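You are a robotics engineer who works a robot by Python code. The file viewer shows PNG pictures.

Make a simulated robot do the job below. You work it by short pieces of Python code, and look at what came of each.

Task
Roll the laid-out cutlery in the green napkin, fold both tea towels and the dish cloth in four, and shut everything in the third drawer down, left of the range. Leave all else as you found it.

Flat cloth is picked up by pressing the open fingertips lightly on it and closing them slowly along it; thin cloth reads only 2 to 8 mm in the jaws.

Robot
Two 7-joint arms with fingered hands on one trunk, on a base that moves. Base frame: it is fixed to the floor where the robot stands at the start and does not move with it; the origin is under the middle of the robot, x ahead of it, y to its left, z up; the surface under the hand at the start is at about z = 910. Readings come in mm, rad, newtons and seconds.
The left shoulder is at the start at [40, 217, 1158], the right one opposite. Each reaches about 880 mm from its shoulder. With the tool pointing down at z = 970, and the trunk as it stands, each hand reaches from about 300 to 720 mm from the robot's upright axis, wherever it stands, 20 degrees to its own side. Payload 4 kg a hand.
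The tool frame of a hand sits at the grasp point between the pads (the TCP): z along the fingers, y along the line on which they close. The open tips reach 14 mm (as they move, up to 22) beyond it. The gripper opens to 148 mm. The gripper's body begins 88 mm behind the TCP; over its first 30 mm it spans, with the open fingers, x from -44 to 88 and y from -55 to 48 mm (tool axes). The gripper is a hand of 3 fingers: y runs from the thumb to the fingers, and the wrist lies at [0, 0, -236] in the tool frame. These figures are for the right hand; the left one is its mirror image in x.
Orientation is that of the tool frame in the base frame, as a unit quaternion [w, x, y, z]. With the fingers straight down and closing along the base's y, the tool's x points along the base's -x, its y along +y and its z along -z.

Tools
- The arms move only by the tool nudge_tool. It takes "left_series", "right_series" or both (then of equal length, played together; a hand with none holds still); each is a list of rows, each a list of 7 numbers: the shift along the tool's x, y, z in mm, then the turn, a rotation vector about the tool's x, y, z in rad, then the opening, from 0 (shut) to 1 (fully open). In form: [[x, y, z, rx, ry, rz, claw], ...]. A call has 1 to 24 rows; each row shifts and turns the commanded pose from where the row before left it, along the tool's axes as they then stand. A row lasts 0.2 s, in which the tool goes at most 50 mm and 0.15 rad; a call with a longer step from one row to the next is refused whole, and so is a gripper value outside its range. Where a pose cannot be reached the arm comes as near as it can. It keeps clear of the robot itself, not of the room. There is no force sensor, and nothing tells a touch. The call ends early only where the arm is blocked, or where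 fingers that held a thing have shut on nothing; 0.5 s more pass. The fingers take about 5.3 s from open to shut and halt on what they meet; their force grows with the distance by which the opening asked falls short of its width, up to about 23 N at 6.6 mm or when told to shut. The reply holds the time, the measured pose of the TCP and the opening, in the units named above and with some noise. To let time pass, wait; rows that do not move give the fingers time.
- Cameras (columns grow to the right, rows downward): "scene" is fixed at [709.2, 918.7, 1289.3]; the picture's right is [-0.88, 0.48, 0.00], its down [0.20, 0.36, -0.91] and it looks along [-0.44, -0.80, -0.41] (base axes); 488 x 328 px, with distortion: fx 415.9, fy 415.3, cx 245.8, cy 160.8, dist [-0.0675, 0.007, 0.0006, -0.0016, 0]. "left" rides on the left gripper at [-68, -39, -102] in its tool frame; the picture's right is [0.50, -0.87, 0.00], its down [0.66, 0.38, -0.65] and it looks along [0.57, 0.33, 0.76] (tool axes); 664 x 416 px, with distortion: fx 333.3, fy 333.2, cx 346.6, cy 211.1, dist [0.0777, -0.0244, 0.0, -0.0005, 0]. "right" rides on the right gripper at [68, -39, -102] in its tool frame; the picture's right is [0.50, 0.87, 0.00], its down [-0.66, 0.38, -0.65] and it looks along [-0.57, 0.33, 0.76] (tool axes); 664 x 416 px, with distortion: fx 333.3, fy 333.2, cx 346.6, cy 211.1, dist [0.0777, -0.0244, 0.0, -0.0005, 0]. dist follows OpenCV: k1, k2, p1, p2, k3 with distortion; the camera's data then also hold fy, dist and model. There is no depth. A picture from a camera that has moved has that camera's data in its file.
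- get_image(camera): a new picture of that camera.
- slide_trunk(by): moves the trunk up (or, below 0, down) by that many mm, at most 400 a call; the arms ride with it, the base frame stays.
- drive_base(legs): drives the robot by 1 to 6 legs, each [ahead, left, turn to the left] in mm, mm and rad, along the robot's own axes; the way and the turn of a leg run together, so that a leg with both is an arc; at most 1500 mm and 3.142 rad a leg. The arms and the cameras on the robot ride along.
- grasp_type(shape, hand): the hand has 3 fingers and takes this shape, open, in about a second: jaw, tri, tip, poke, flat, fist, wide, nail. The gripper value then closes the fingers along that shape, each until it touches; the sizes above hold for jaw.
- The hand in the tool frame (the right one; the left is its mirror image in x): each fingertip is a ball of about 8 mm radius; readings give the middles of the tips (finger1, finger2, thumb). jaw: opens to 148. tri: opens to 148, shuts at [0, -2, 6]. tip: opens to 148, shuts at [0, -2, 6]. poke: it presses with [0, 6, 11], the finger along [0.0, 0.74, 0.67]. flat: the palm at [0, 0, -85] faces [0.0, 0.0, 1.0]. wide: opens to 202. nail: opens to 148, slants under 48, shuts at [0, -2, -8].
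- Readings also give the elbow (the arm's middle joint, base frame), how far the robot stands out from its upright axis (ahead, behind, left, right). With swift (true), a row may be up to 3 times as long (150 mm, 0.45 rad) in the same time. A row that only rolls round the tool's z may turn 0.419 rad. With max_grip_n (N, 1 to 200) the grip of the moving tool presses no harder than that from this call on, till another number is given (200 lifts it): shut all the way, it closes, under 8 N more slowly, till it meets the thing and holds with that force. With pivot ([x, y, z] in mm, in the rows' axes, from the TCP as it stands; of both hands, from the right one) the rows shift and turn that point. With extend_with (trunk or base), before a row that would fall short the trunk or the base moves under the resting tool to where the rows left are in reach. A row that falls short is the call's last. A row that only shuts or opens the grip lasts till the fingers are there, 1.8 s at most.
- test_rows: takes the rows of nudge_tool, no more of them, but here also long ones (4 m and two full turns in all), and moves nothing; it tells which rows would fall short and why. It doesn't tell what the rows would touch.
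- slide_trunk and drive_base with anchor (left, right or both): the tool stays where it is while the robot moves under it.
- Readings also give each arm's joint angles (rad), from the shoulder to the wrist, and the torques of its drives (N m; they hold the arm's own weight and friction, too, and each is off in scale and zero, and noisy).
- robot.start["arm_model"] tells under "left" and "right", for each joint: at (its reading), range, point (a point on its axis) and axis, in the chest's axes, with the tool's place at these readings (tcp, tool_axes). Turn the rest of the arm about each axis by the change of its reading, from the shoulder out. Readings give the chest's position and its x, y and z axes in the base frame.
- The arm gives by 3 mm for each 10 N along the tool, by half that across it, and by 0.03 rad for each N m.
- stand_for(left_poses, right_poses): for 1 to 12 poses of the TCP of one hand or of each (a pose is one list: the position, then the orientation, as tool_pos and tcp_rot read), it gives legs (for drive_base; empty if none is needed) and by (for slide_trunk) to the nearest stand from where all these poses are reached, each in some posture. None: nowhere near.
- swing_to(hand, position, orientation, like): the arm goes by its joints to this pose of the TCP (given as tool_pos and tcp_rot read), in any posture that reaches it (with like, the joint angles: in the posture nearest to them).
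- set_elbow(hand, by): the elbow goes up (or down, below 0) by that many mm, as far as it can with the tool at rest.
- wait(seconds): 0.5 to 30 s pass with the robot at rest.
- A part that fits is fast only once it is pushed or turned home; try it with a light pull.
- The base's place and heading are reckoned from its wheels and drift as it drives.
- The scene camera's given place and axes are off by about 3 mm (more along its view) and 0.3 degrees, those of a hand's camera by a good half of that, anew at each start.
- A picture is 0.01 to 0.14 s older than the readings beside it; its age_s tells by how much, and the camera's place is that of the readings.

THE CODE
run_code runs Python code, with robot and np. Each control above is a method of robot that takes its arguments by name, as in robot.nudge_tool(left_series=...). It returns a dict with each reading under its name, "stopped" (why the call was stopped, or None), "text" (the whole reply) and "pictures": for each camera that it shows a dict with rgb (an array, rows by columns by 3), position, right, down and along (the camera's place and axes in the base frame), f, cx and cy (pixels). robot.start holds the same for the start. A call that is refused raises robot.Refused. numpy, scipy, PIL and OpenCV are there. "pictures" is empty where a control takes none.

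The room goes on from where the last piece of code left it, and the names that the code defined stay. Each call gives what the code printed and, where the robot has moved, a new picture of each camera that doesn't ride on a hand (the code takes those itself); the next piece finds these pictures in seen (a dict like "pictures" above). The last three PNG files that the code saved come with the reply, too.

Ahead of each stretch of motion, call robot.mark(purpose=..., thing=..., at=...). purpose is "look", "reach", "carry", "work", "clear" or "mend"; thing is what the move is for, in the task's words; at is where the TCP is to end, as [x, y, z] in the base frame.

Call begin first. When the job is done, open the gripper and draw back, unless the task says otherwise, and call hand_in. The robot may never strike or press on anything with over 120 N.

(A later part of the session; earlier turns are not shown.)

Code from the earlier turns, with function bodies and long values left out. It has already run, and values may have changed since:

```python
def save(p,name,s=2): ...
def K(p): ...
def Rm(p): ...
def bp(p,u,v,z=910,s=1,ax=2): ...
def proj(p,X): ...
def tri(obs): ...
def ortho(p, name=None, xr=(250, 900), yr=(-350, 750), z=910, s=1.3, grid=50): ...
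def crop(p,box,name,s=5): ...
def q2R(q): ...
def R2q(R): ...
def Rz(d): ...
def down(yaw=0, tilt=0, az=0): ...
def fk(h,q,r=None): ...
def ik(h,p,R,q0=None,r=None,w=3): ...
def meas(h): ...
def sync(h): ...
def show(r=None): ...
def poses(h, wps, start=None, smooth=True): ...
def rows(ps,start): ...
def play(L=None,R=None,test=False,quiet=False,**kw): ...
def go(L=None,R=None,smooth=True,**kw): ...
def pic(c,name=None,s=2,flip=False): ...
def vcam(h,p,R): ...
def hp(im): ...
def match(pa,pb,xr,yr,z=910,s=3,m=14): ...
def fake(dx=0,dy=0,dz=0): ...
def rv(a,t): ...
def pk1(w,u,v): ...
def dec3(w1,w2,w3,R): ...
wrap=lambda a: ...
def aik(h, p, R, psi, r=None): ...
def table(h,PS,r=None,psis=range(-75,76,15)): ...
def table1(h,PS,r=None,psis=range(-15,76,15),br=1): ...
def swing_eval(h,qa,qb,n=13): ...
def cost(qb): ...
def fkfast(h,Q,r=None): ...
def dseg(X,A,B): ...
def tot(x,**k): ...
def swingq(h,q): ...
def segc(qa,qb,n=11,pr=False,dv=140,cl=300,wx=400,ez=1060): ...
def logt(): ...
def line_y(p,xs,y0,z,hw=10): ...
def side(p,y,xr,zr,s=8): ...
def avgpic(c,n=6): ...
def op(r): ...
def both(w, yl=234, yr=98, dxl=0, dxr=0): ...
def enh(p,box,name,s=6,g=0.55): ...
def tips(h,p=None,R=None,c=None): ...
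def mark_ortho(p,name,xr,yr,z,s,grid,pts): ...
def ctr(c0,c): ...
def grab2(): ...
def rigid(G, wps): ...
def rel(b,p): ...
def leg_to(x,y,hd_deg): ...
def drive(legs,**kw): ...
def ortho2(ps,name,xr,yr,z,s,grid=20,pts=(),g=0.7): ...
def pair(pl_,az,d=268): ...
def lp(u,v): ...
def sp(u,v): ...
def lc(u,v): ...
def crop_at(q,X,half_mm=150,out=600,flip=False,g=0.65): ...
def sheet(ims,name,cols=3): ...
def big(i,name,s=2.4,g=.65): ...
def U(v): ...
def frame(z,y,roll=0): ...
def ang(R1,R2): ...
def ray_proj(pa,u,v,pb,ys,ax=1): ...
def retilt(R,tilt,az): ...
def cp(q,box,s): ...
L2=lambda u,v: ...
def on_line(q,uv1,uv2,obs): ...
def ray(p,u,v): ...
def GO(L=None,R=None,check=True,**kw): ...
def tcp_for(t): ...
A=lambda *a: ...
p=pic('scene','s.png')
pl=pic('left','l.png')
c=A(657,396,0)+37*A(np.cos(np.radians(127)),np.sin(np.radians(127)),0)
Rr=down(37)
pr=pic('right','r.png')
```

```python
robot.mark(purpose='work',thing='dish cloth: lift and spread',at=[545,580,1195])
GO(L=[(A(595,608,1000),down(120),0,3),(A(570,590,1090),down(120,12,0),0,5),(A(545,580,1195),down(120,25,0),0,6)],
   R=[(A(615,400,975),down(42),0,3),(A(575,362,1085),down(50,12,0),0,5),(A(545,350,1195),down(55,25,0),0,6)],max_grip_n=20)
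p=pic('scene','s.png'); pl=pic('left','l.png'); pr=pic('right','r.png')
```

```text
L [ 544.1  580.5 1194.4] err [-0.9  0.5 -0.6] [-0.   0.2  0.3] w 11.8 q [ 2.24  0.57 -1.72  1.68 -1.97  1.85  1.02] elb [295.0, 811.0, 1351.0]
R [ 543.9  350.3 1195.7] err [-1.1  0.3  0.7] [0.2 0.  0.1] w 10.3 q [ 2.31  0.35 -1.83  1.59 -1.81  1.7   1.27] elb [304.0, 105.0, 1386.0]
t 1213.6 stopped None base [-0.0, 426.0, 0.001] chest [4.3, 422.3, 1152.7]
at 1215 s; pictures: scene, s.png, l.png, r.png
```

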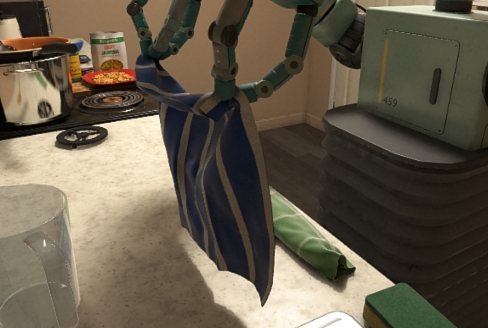

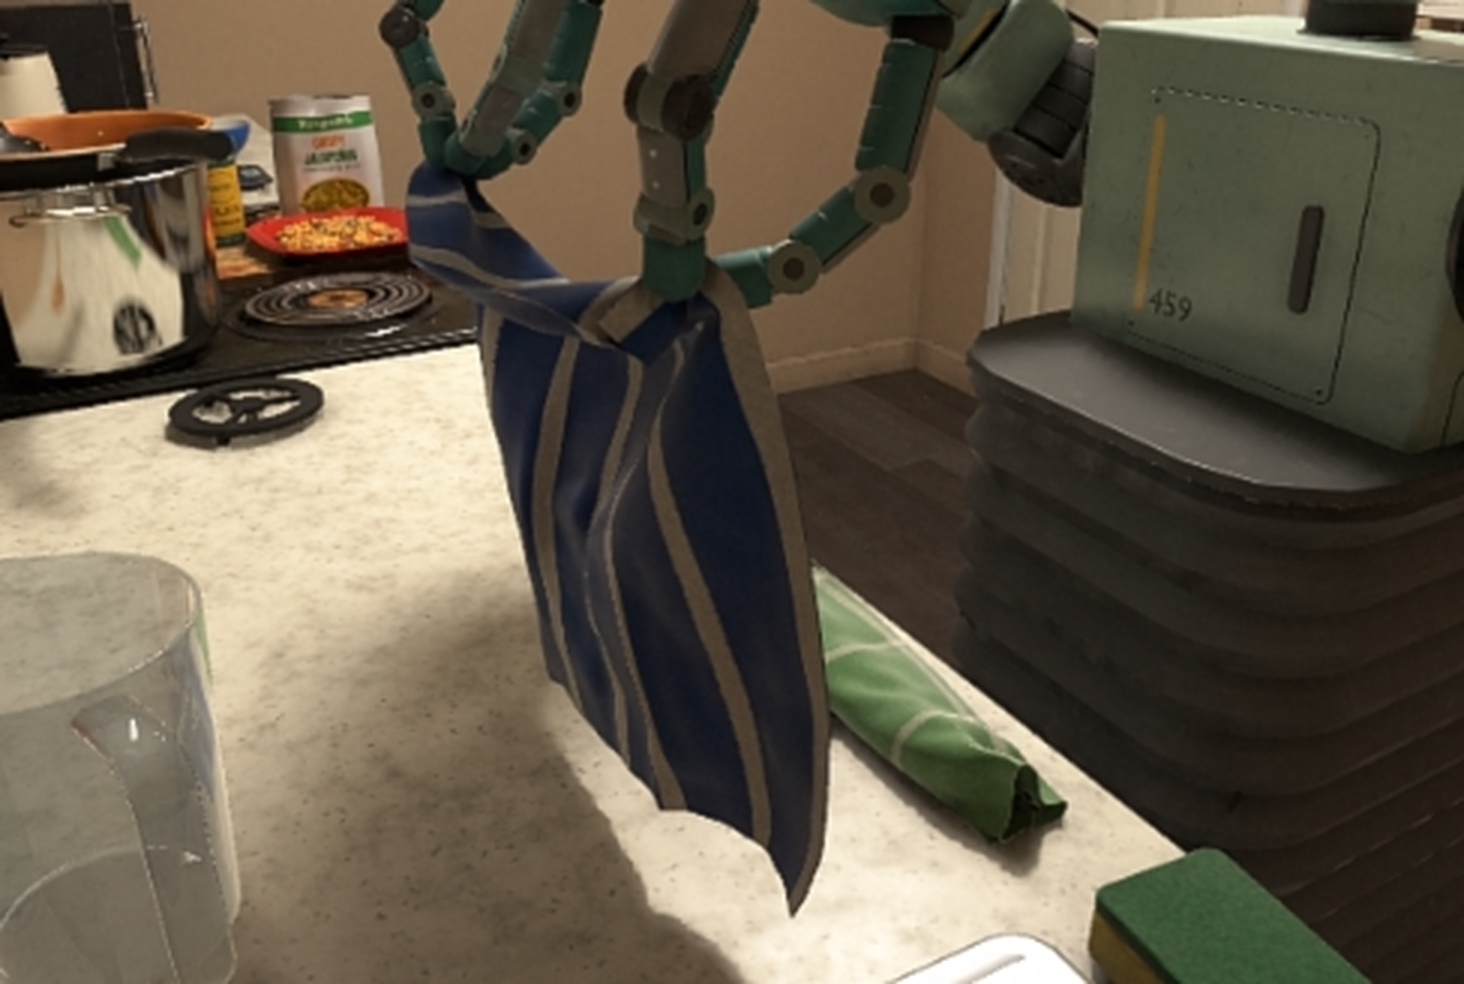

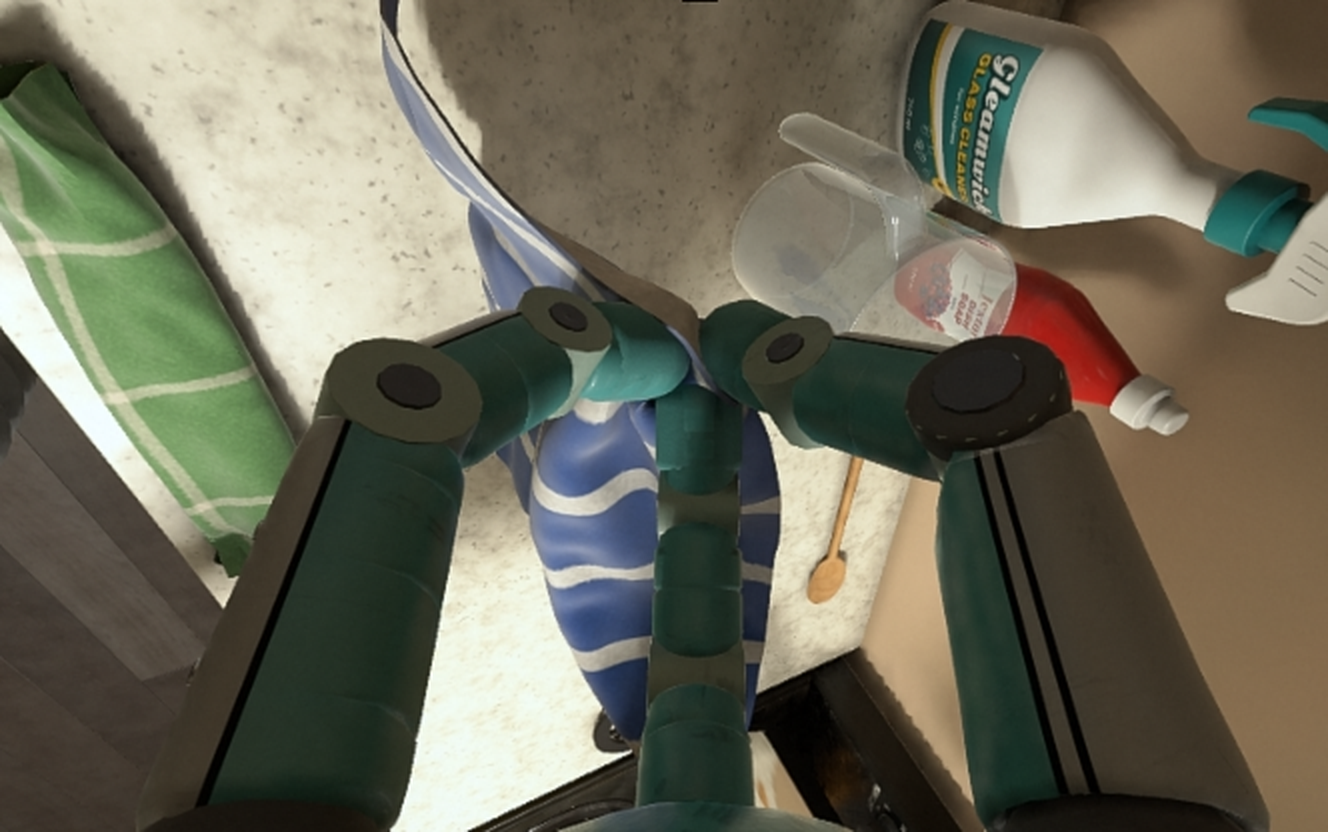

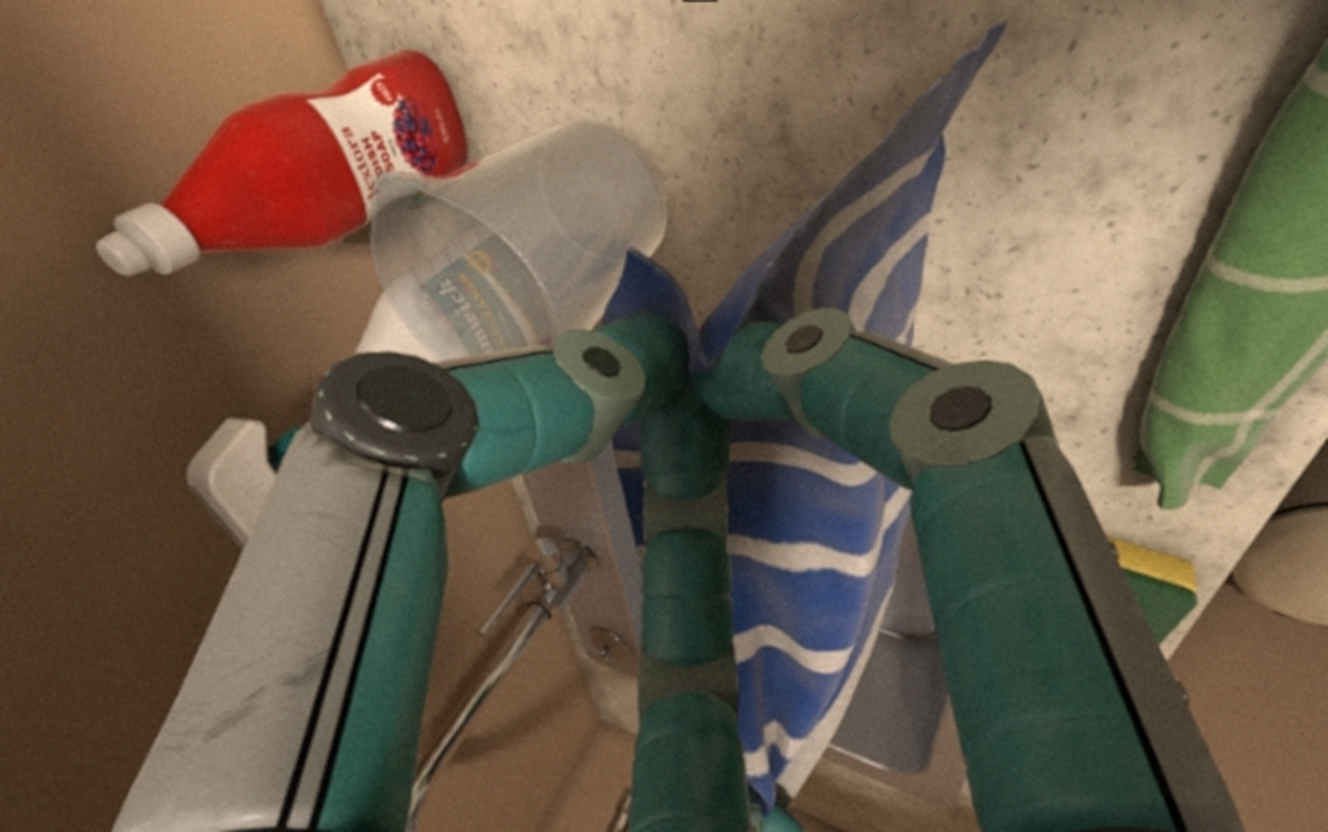

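```python
print(tri([(p,548,680,3),(pr,1005,22,2)]))
for z in (912,920,930,940): print(z,bp(p,793,917,z,3).round(0))
print(bp(pl,390,10,930,2).round(0), bp(pl,390,10,960,2).round(0))
print(tri([(p,600,330,3),(pl,742,412,2)]))
```

```text
(array([520.49, 354.25, 902.65]), [2.1, 2.1])
912 [499. 585. 912.]
920 [503. 592. 920.]
930 [509. 601. 930.]
940 [514. 610. 940.]
[526. 600. 930.] [524. 605. 960.]
(array([ 563.56,  554.47, 1171.94]), [6.0, 6.0])
at 1215 s; pictures: none, as the robot has not moved
```

```python
robot.mark(purpose='work',thing='dish cloth: lay the lower half',at=[450,585,1060])
def two(W,yl,yr,yawl,yawr,c=0):
    L=[(A(x,yl,z),down(yawl,t,0),c,n) for x,z,t,n in W]; R=[(A(x,yr,z),down(yawr,t,0),c,n) for x,z,t,n in W]
    return dict(L=L,R=R)
GO(**two([(600,1216,28,3),(655,1208,30,3),(630,1175,28,3),(545,1115,18,5),(460,1065,6,5)],585,345,120,55),max_grip_n=20)
p=pic('scene','s.png'); pl=pic('left','l.png'); pr=pic('right','r.png')
```

```text
L [ 459.7  585.7 1064.1] err [-0.3  0.7 -0.9] [ 0.  -0.1  0.3] w 11.5 q [ 2.04  0.66 -1.72  1.94 -1.88  1.87  1.18] elb [314.0, 839.0, 1288.0]
R [ 459.8  346.1 1065.7] err [-0.2  1.1  0.7] [ 0. -0. -0.] w 10.3 q [ 2.13  0.42 -1.83  1.85 -1.7   1.68  1.45] elb [336.0, 83.0, 1328.0]
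t 1219.6 stopped None base [-0.0, 426.0, 0.001] chest [4.3, 422.4, 1151.9]
at 1222 s; pictures: scene, s.png, l.png, r.png
```

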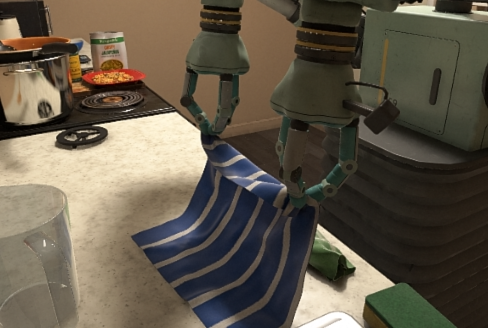

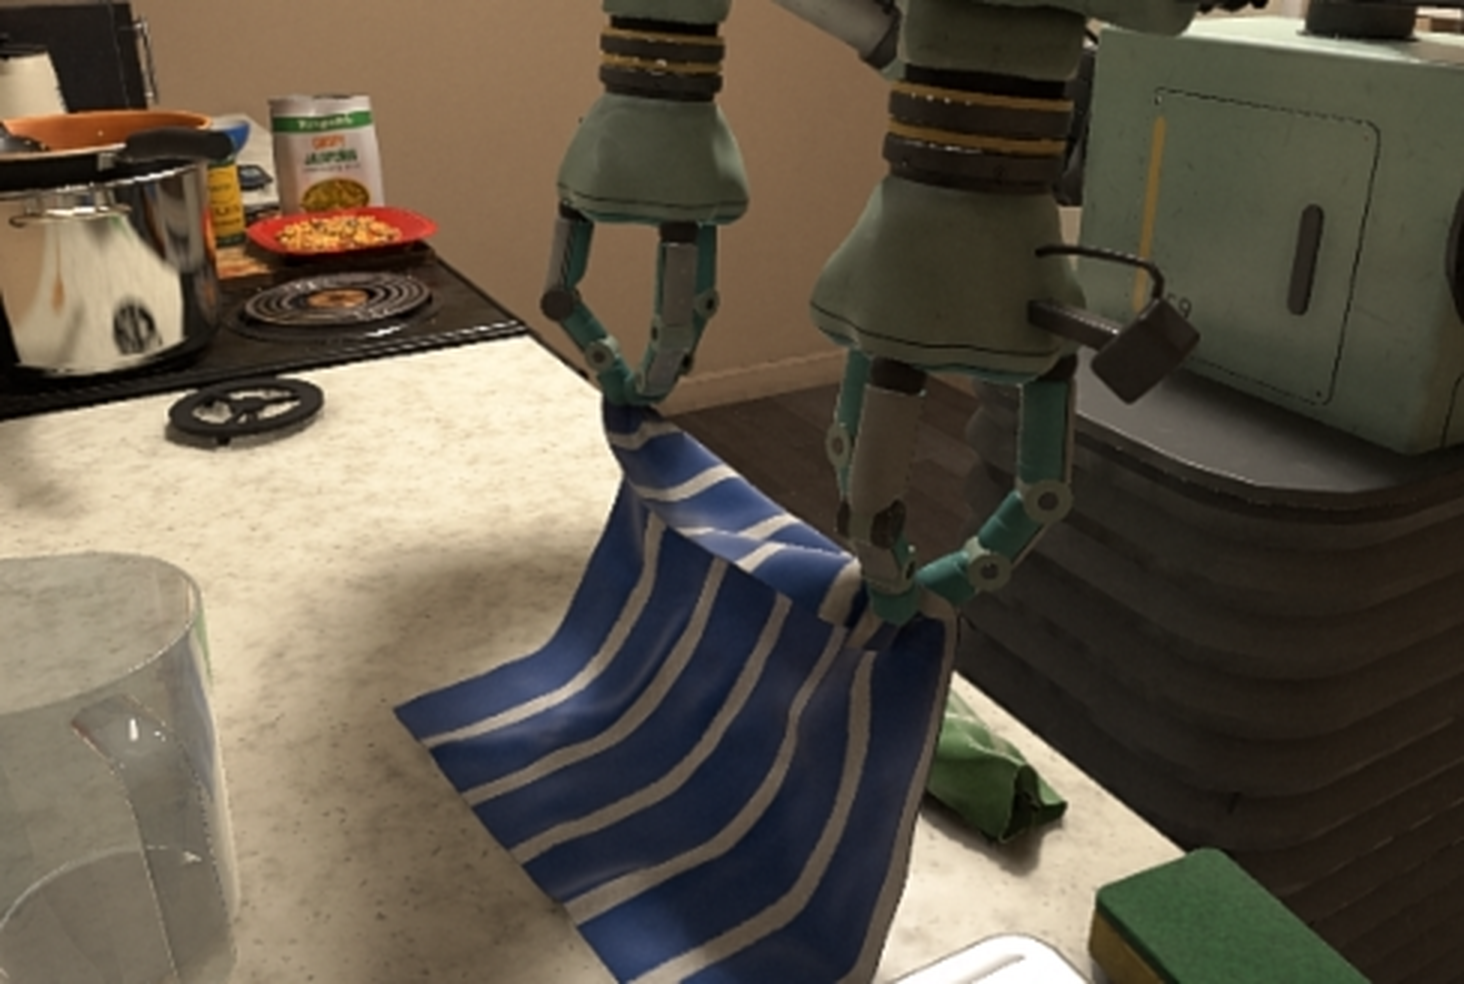

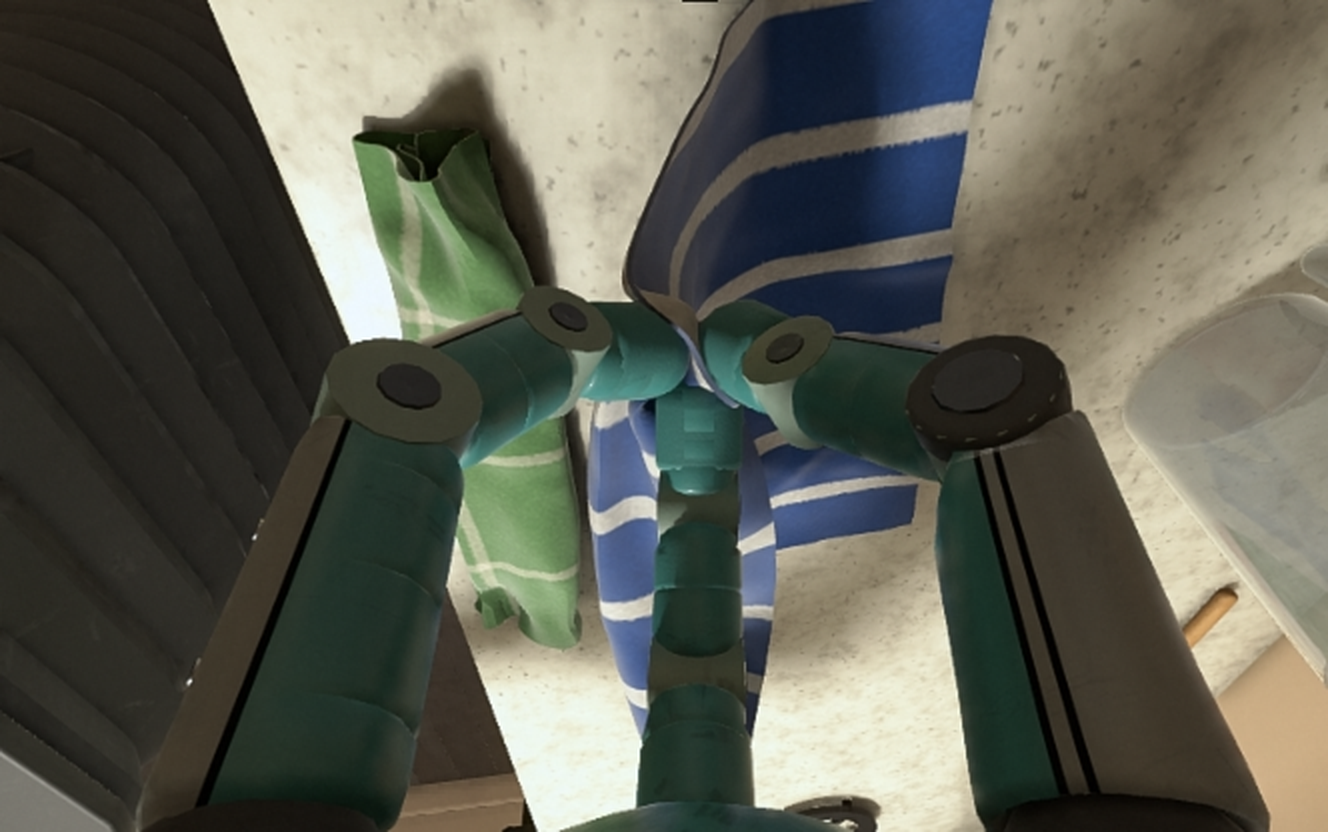

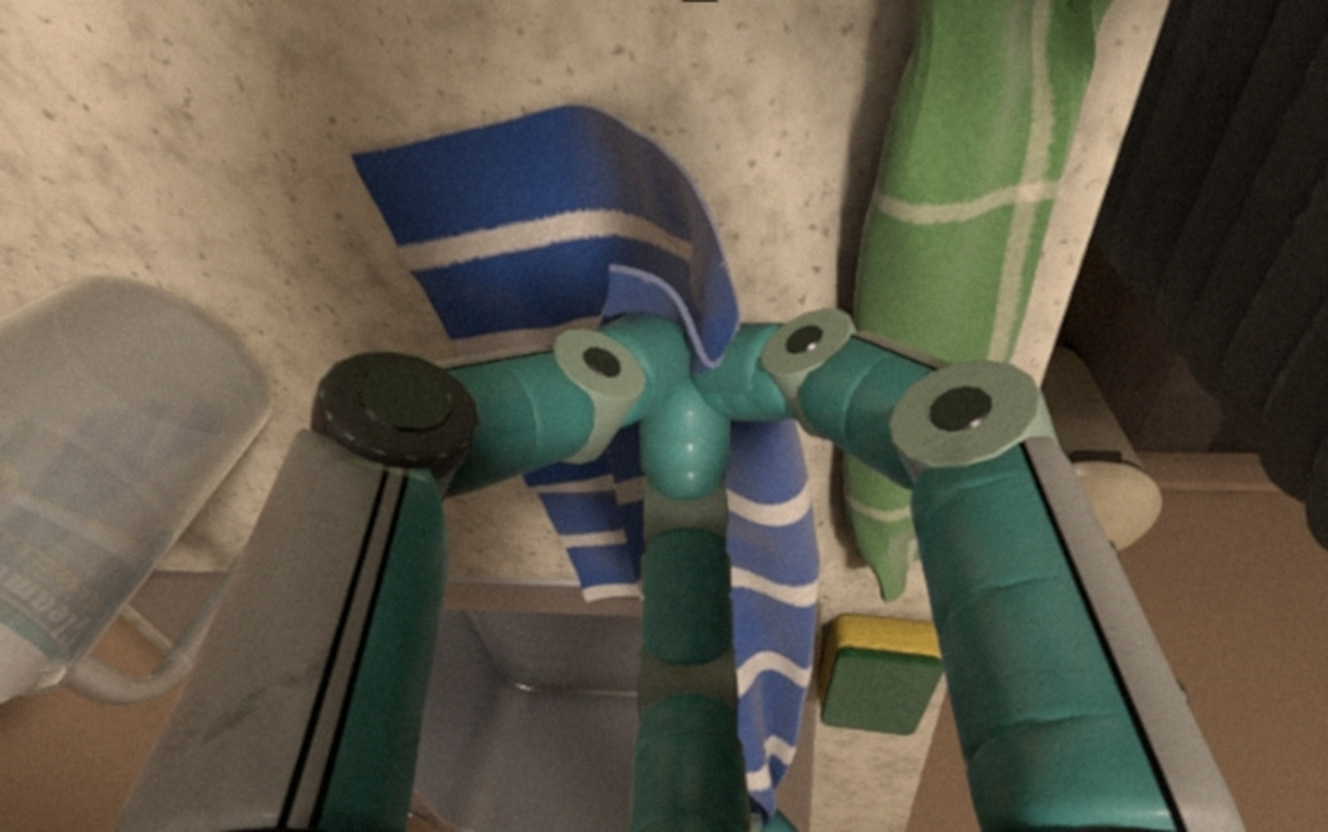

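```python
print('BR',tri([(pl,911,524,2),(pr,353,156,2)]), bp(pr,353,156,913,2).round(1), bp(p,394,710,913,3).round(1))
print('BL',bp(pr,586,601,914,2).round(1), bp(pr,586,601,918,2).round(1))
ortho2([pr,pl,p],'o.png',(400,660),(320,680),914,2.2)
```

```text
BR (array([609.86, 352.57, 913.55]), [0.2, 0.2]) [610.5 352.8 913. ] [604.8 358.  913. ]
BL [576.  650.7 914. ] [573.9 644.6 918. ]
at 1222 s; pictures: o.png
```

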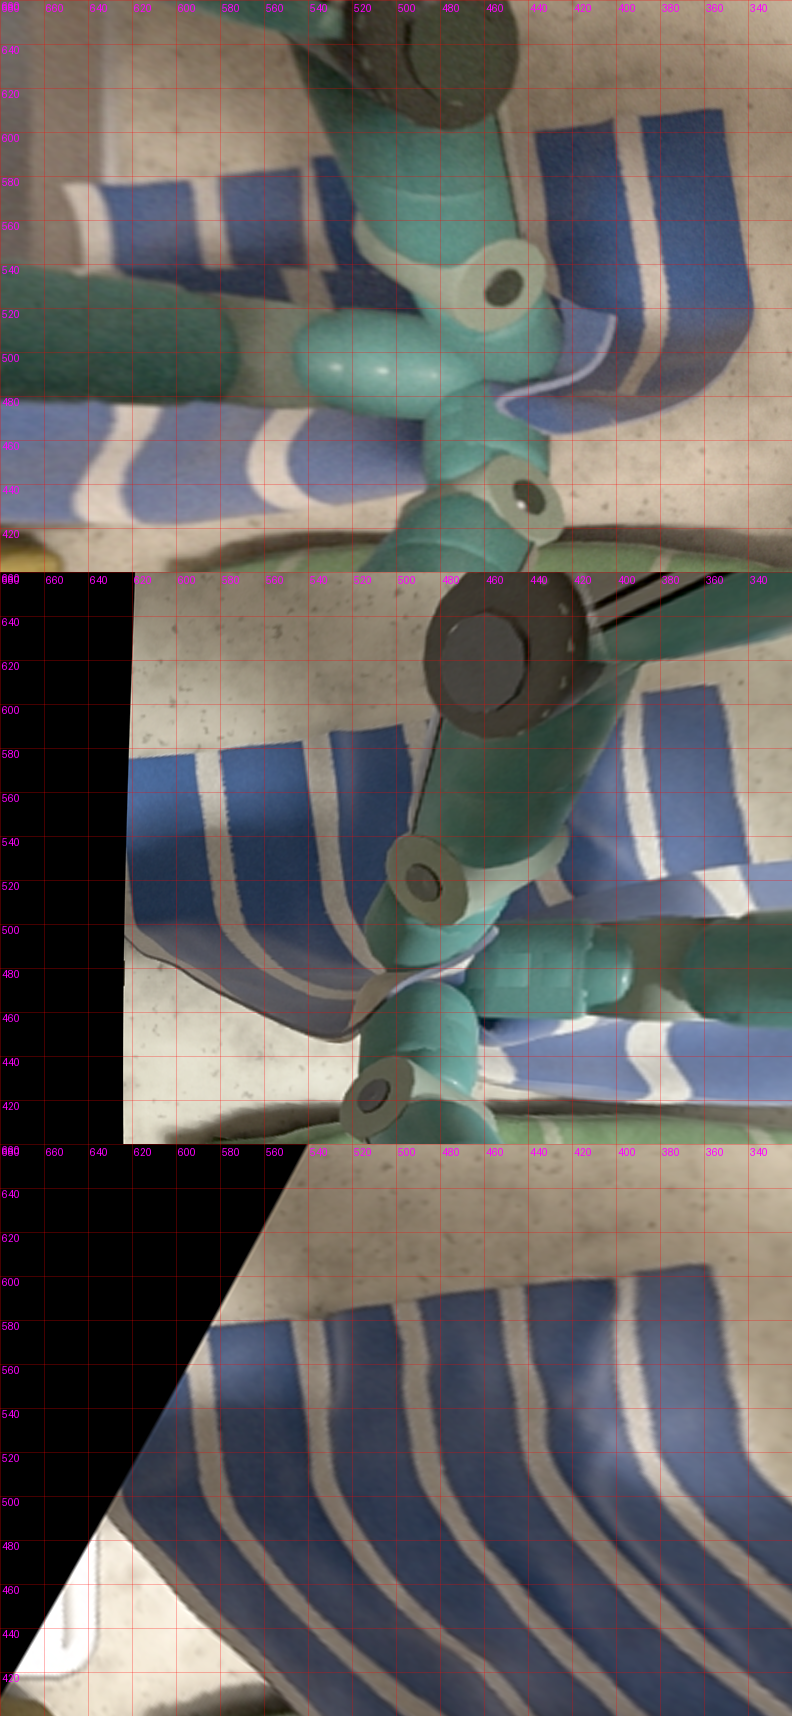

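```python
robot.mark(purpose='work',thing='dish cloth: first fold',at=[536,621,940])
Rl=down(135); Rr=down(50)
GO(L=[(A(442,595,1025),down(125),0,3),(A(470,607,990),Rl,0,3),(A(505,615,962),Rl,0,3),(A(524,618,948),Rl,0,2)],
   R=[(A(468,354,1030),Rr,0,3),(A(503,365,995),Rr,0,3),(A(542,372,963),Rr,0,3),(A(562,375,948),Rr,0,2)],max_grip_n=20)
p=pic('scene','s.png'); pl=pic('left','l.png'); pr=pic('right','r.png')
```

```text
L [524.  619.  946.7] err [ 0.   1.  -1.3] [-0.1  0.  -0.3] w 11.5 q [ 1.79  0.65 -1.8   1.67 -1.95  1.75  1.24] elb [343.0, 834.0, 1213.0]
R [561.6 376.4 948.5] err [-0.4  1.4  0.5] [-0.1 -0.   0.1] w 10.3 q [ 1.84  0.21 -1.93  1.33 -1.72  1.61  1.25] elb [391.0, 156.0, 1239.0]
t 1225.0 stopped None base [-0.0, 426.0, 0.001] chest [5.2, 422.8, 1151.9]
at 1227 s; pictures: scene, s.png, l.png, r.png
```

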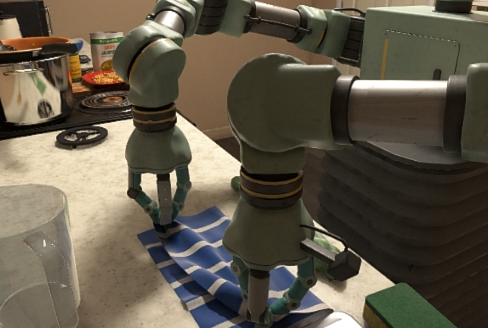

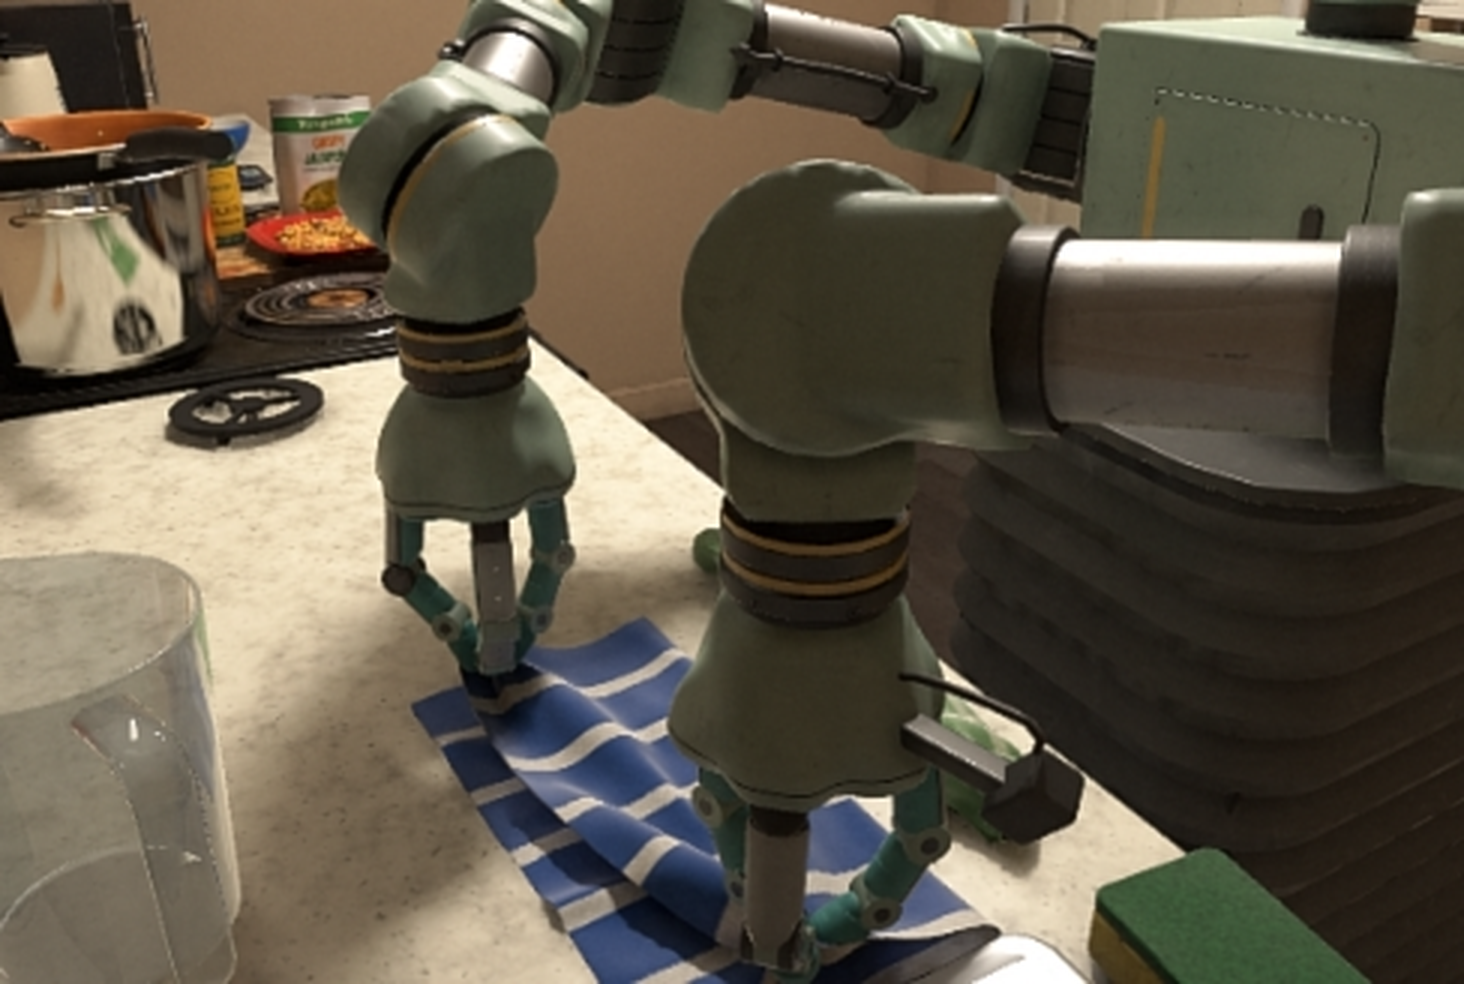

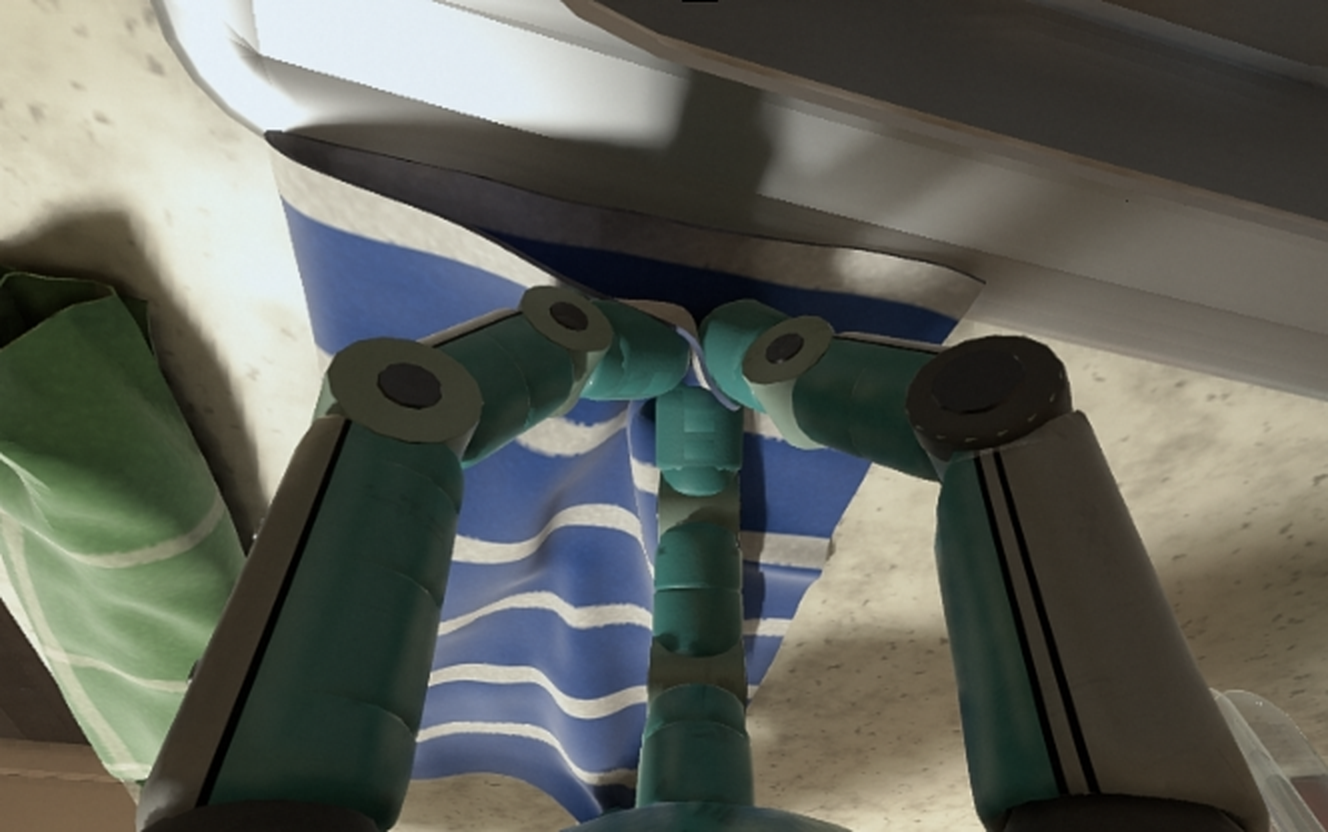

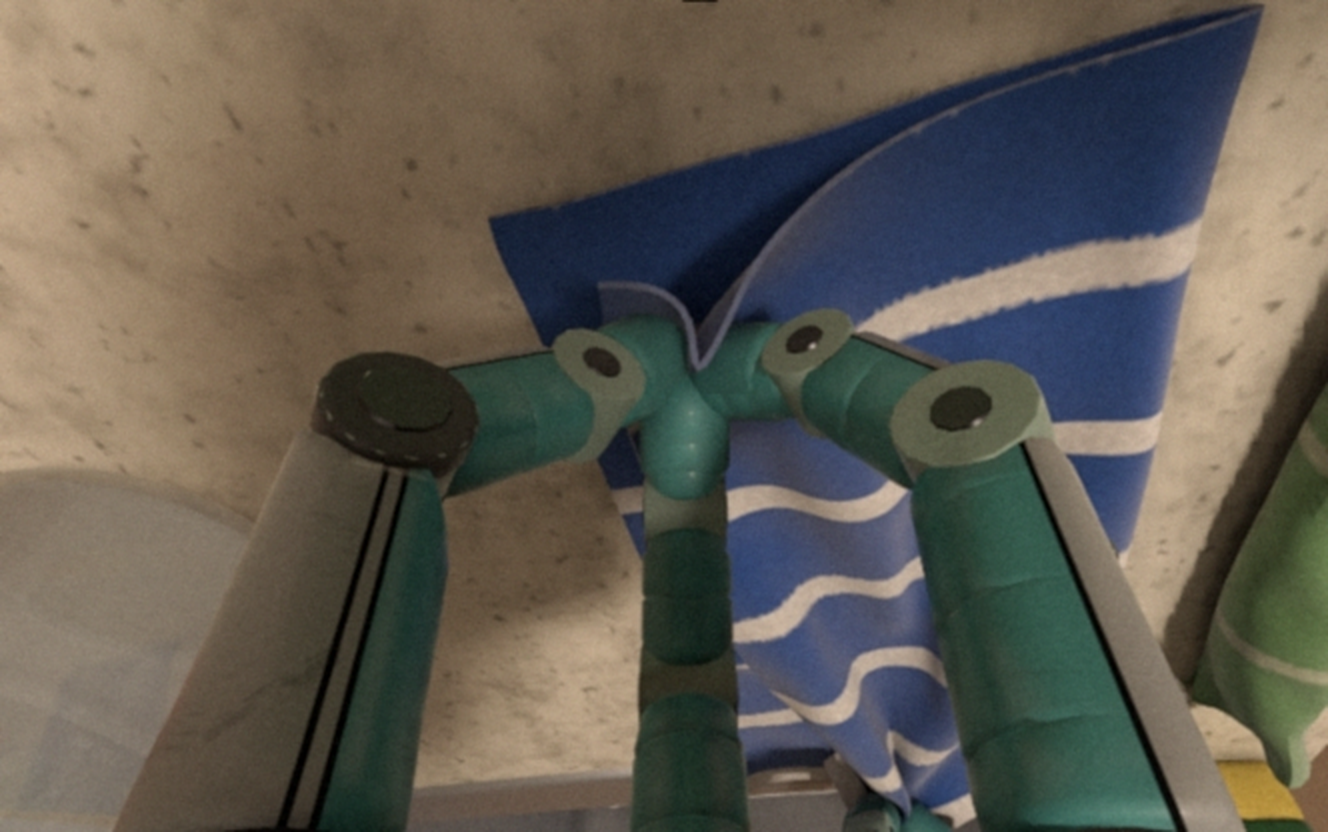

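```python
BR=bp(pr,489,218,913.5,2); FR=bp(pr,1262,6,916,2); BL=bp(pl,986,284,916,2); FL=bp(pl,265,133,917,2)
print(BR.round(0),FR.round(0),np.linalg.norm(BR-FR).round(0),BL.round(0),FL.round(0),np.linalg.norm(BL-FL).round(0))
ortho2([pr,pl,p],'o.png',(400,660),(320,680),916,2.2)
```

```text
[601. 352. 914.] [458. 340. 916.] 144.0 [586. 639. 916.] [438. 633. 917.] 148.0
at 1227 s; pictures: o.png
```

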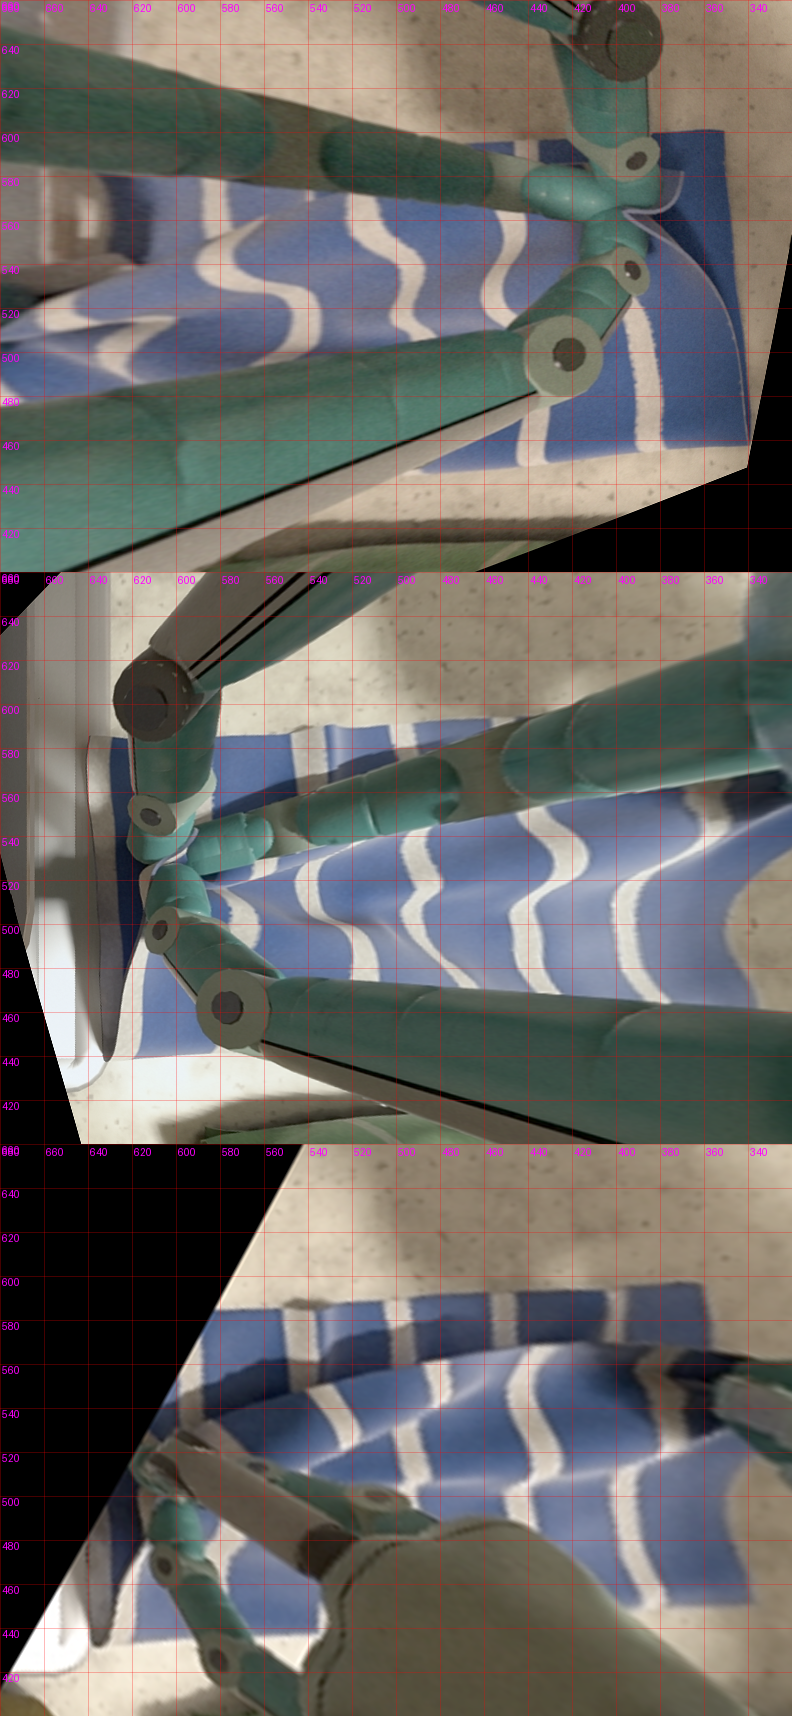

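```python
GO(L=[(A(538,621,934),Rl,0,3)],R=[(A(571,376,932),Rr,0,3)],max_grip_n=20)
robot.mark(purpose='clear',thing='dish cloth',at=[545,615,1010])
GO(L=[(None,None,.24,6)],R=[(None,None,.28,6)],smooth=False)
GO(L=[(A(545,621,965),Rl,.26,3),(A(540,615,1015),down(120),.3,3)],R=[(A(574,374,962),Rr,.3,3),(A(555,365,1010),down(50),.3,3)])
p=pic('scene','s.png'); pl=pic('left','l.png'); pr=pic('right','r.png')
```

```text
L [537.8 622.1 933.2] err [-0.2  1.1 -0.8] [-0.1  0.  -0.3] w 11.5 q [ 1.76  0.63 -1.81  1.61 -1.95  1.72  1.21] elb [348.0, 829.0, 1205.0]
R [570.9 377.4 933.1] err [-0.1  1.4  1.1] [-0.1 -0.  -0.1] w 10.3 q [ 1.81  0.19 -1.94  1.28 -1.73  1.59  1.24] elb [395.0, 162.0, 1228.0]
t 1232.1 stopped None base [-0.0, 426.0, 0.001] chest [5.3, 422.8, 1151.9]
L [537.6 622.1 933.3] err [-0.4  1.1 -0.7] [-0.1  0.  -0.3] w 35.0 q [ 1.76  0.63 -1.81  1.61 -1.95  1.72  1.21] elb [348.0, 829.0, 1205.0]
R [570.7 377.5 933.3] err [-0.3  1.5  1.3] [-0.2 -0.1 -0.1] w 42.7 q [ 1.81  0.19 -1.94  1.28 -1.73  1.59  1.24] elb [395.0, 162.0, 1228.0]
t 1234.7 stopped None base [-0.0, 426.0, 0.001] chest [5.1, 422.8, 1151.9]
L [ 539.7  615.9 1014.5] err [-0.3  0.9 -0.5] [-0.1 -0.1 -0. ] w 43.2 q [ 1.93  0.59 -1.82  1.55 -1.87  1.85  0.86] elb [341.0, 818.0, 1256.0]
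R [ 555.2  365.8 1011.3] err [0.2 0.8 1.3] [-0.2 -0.2  0.1] w 45.4 q [ 1.95  0.24 -1.92  1.34 -1.68  1.71  1.19] elb [378.0, 146.0, 1278.0]
t 1236.5 stopped None base [-0.0, 426.0, 0.001] chest [4.7, 422.6, 1151.9]
at 1236 s; pictures: scene, s.png, l.png, r.png
```

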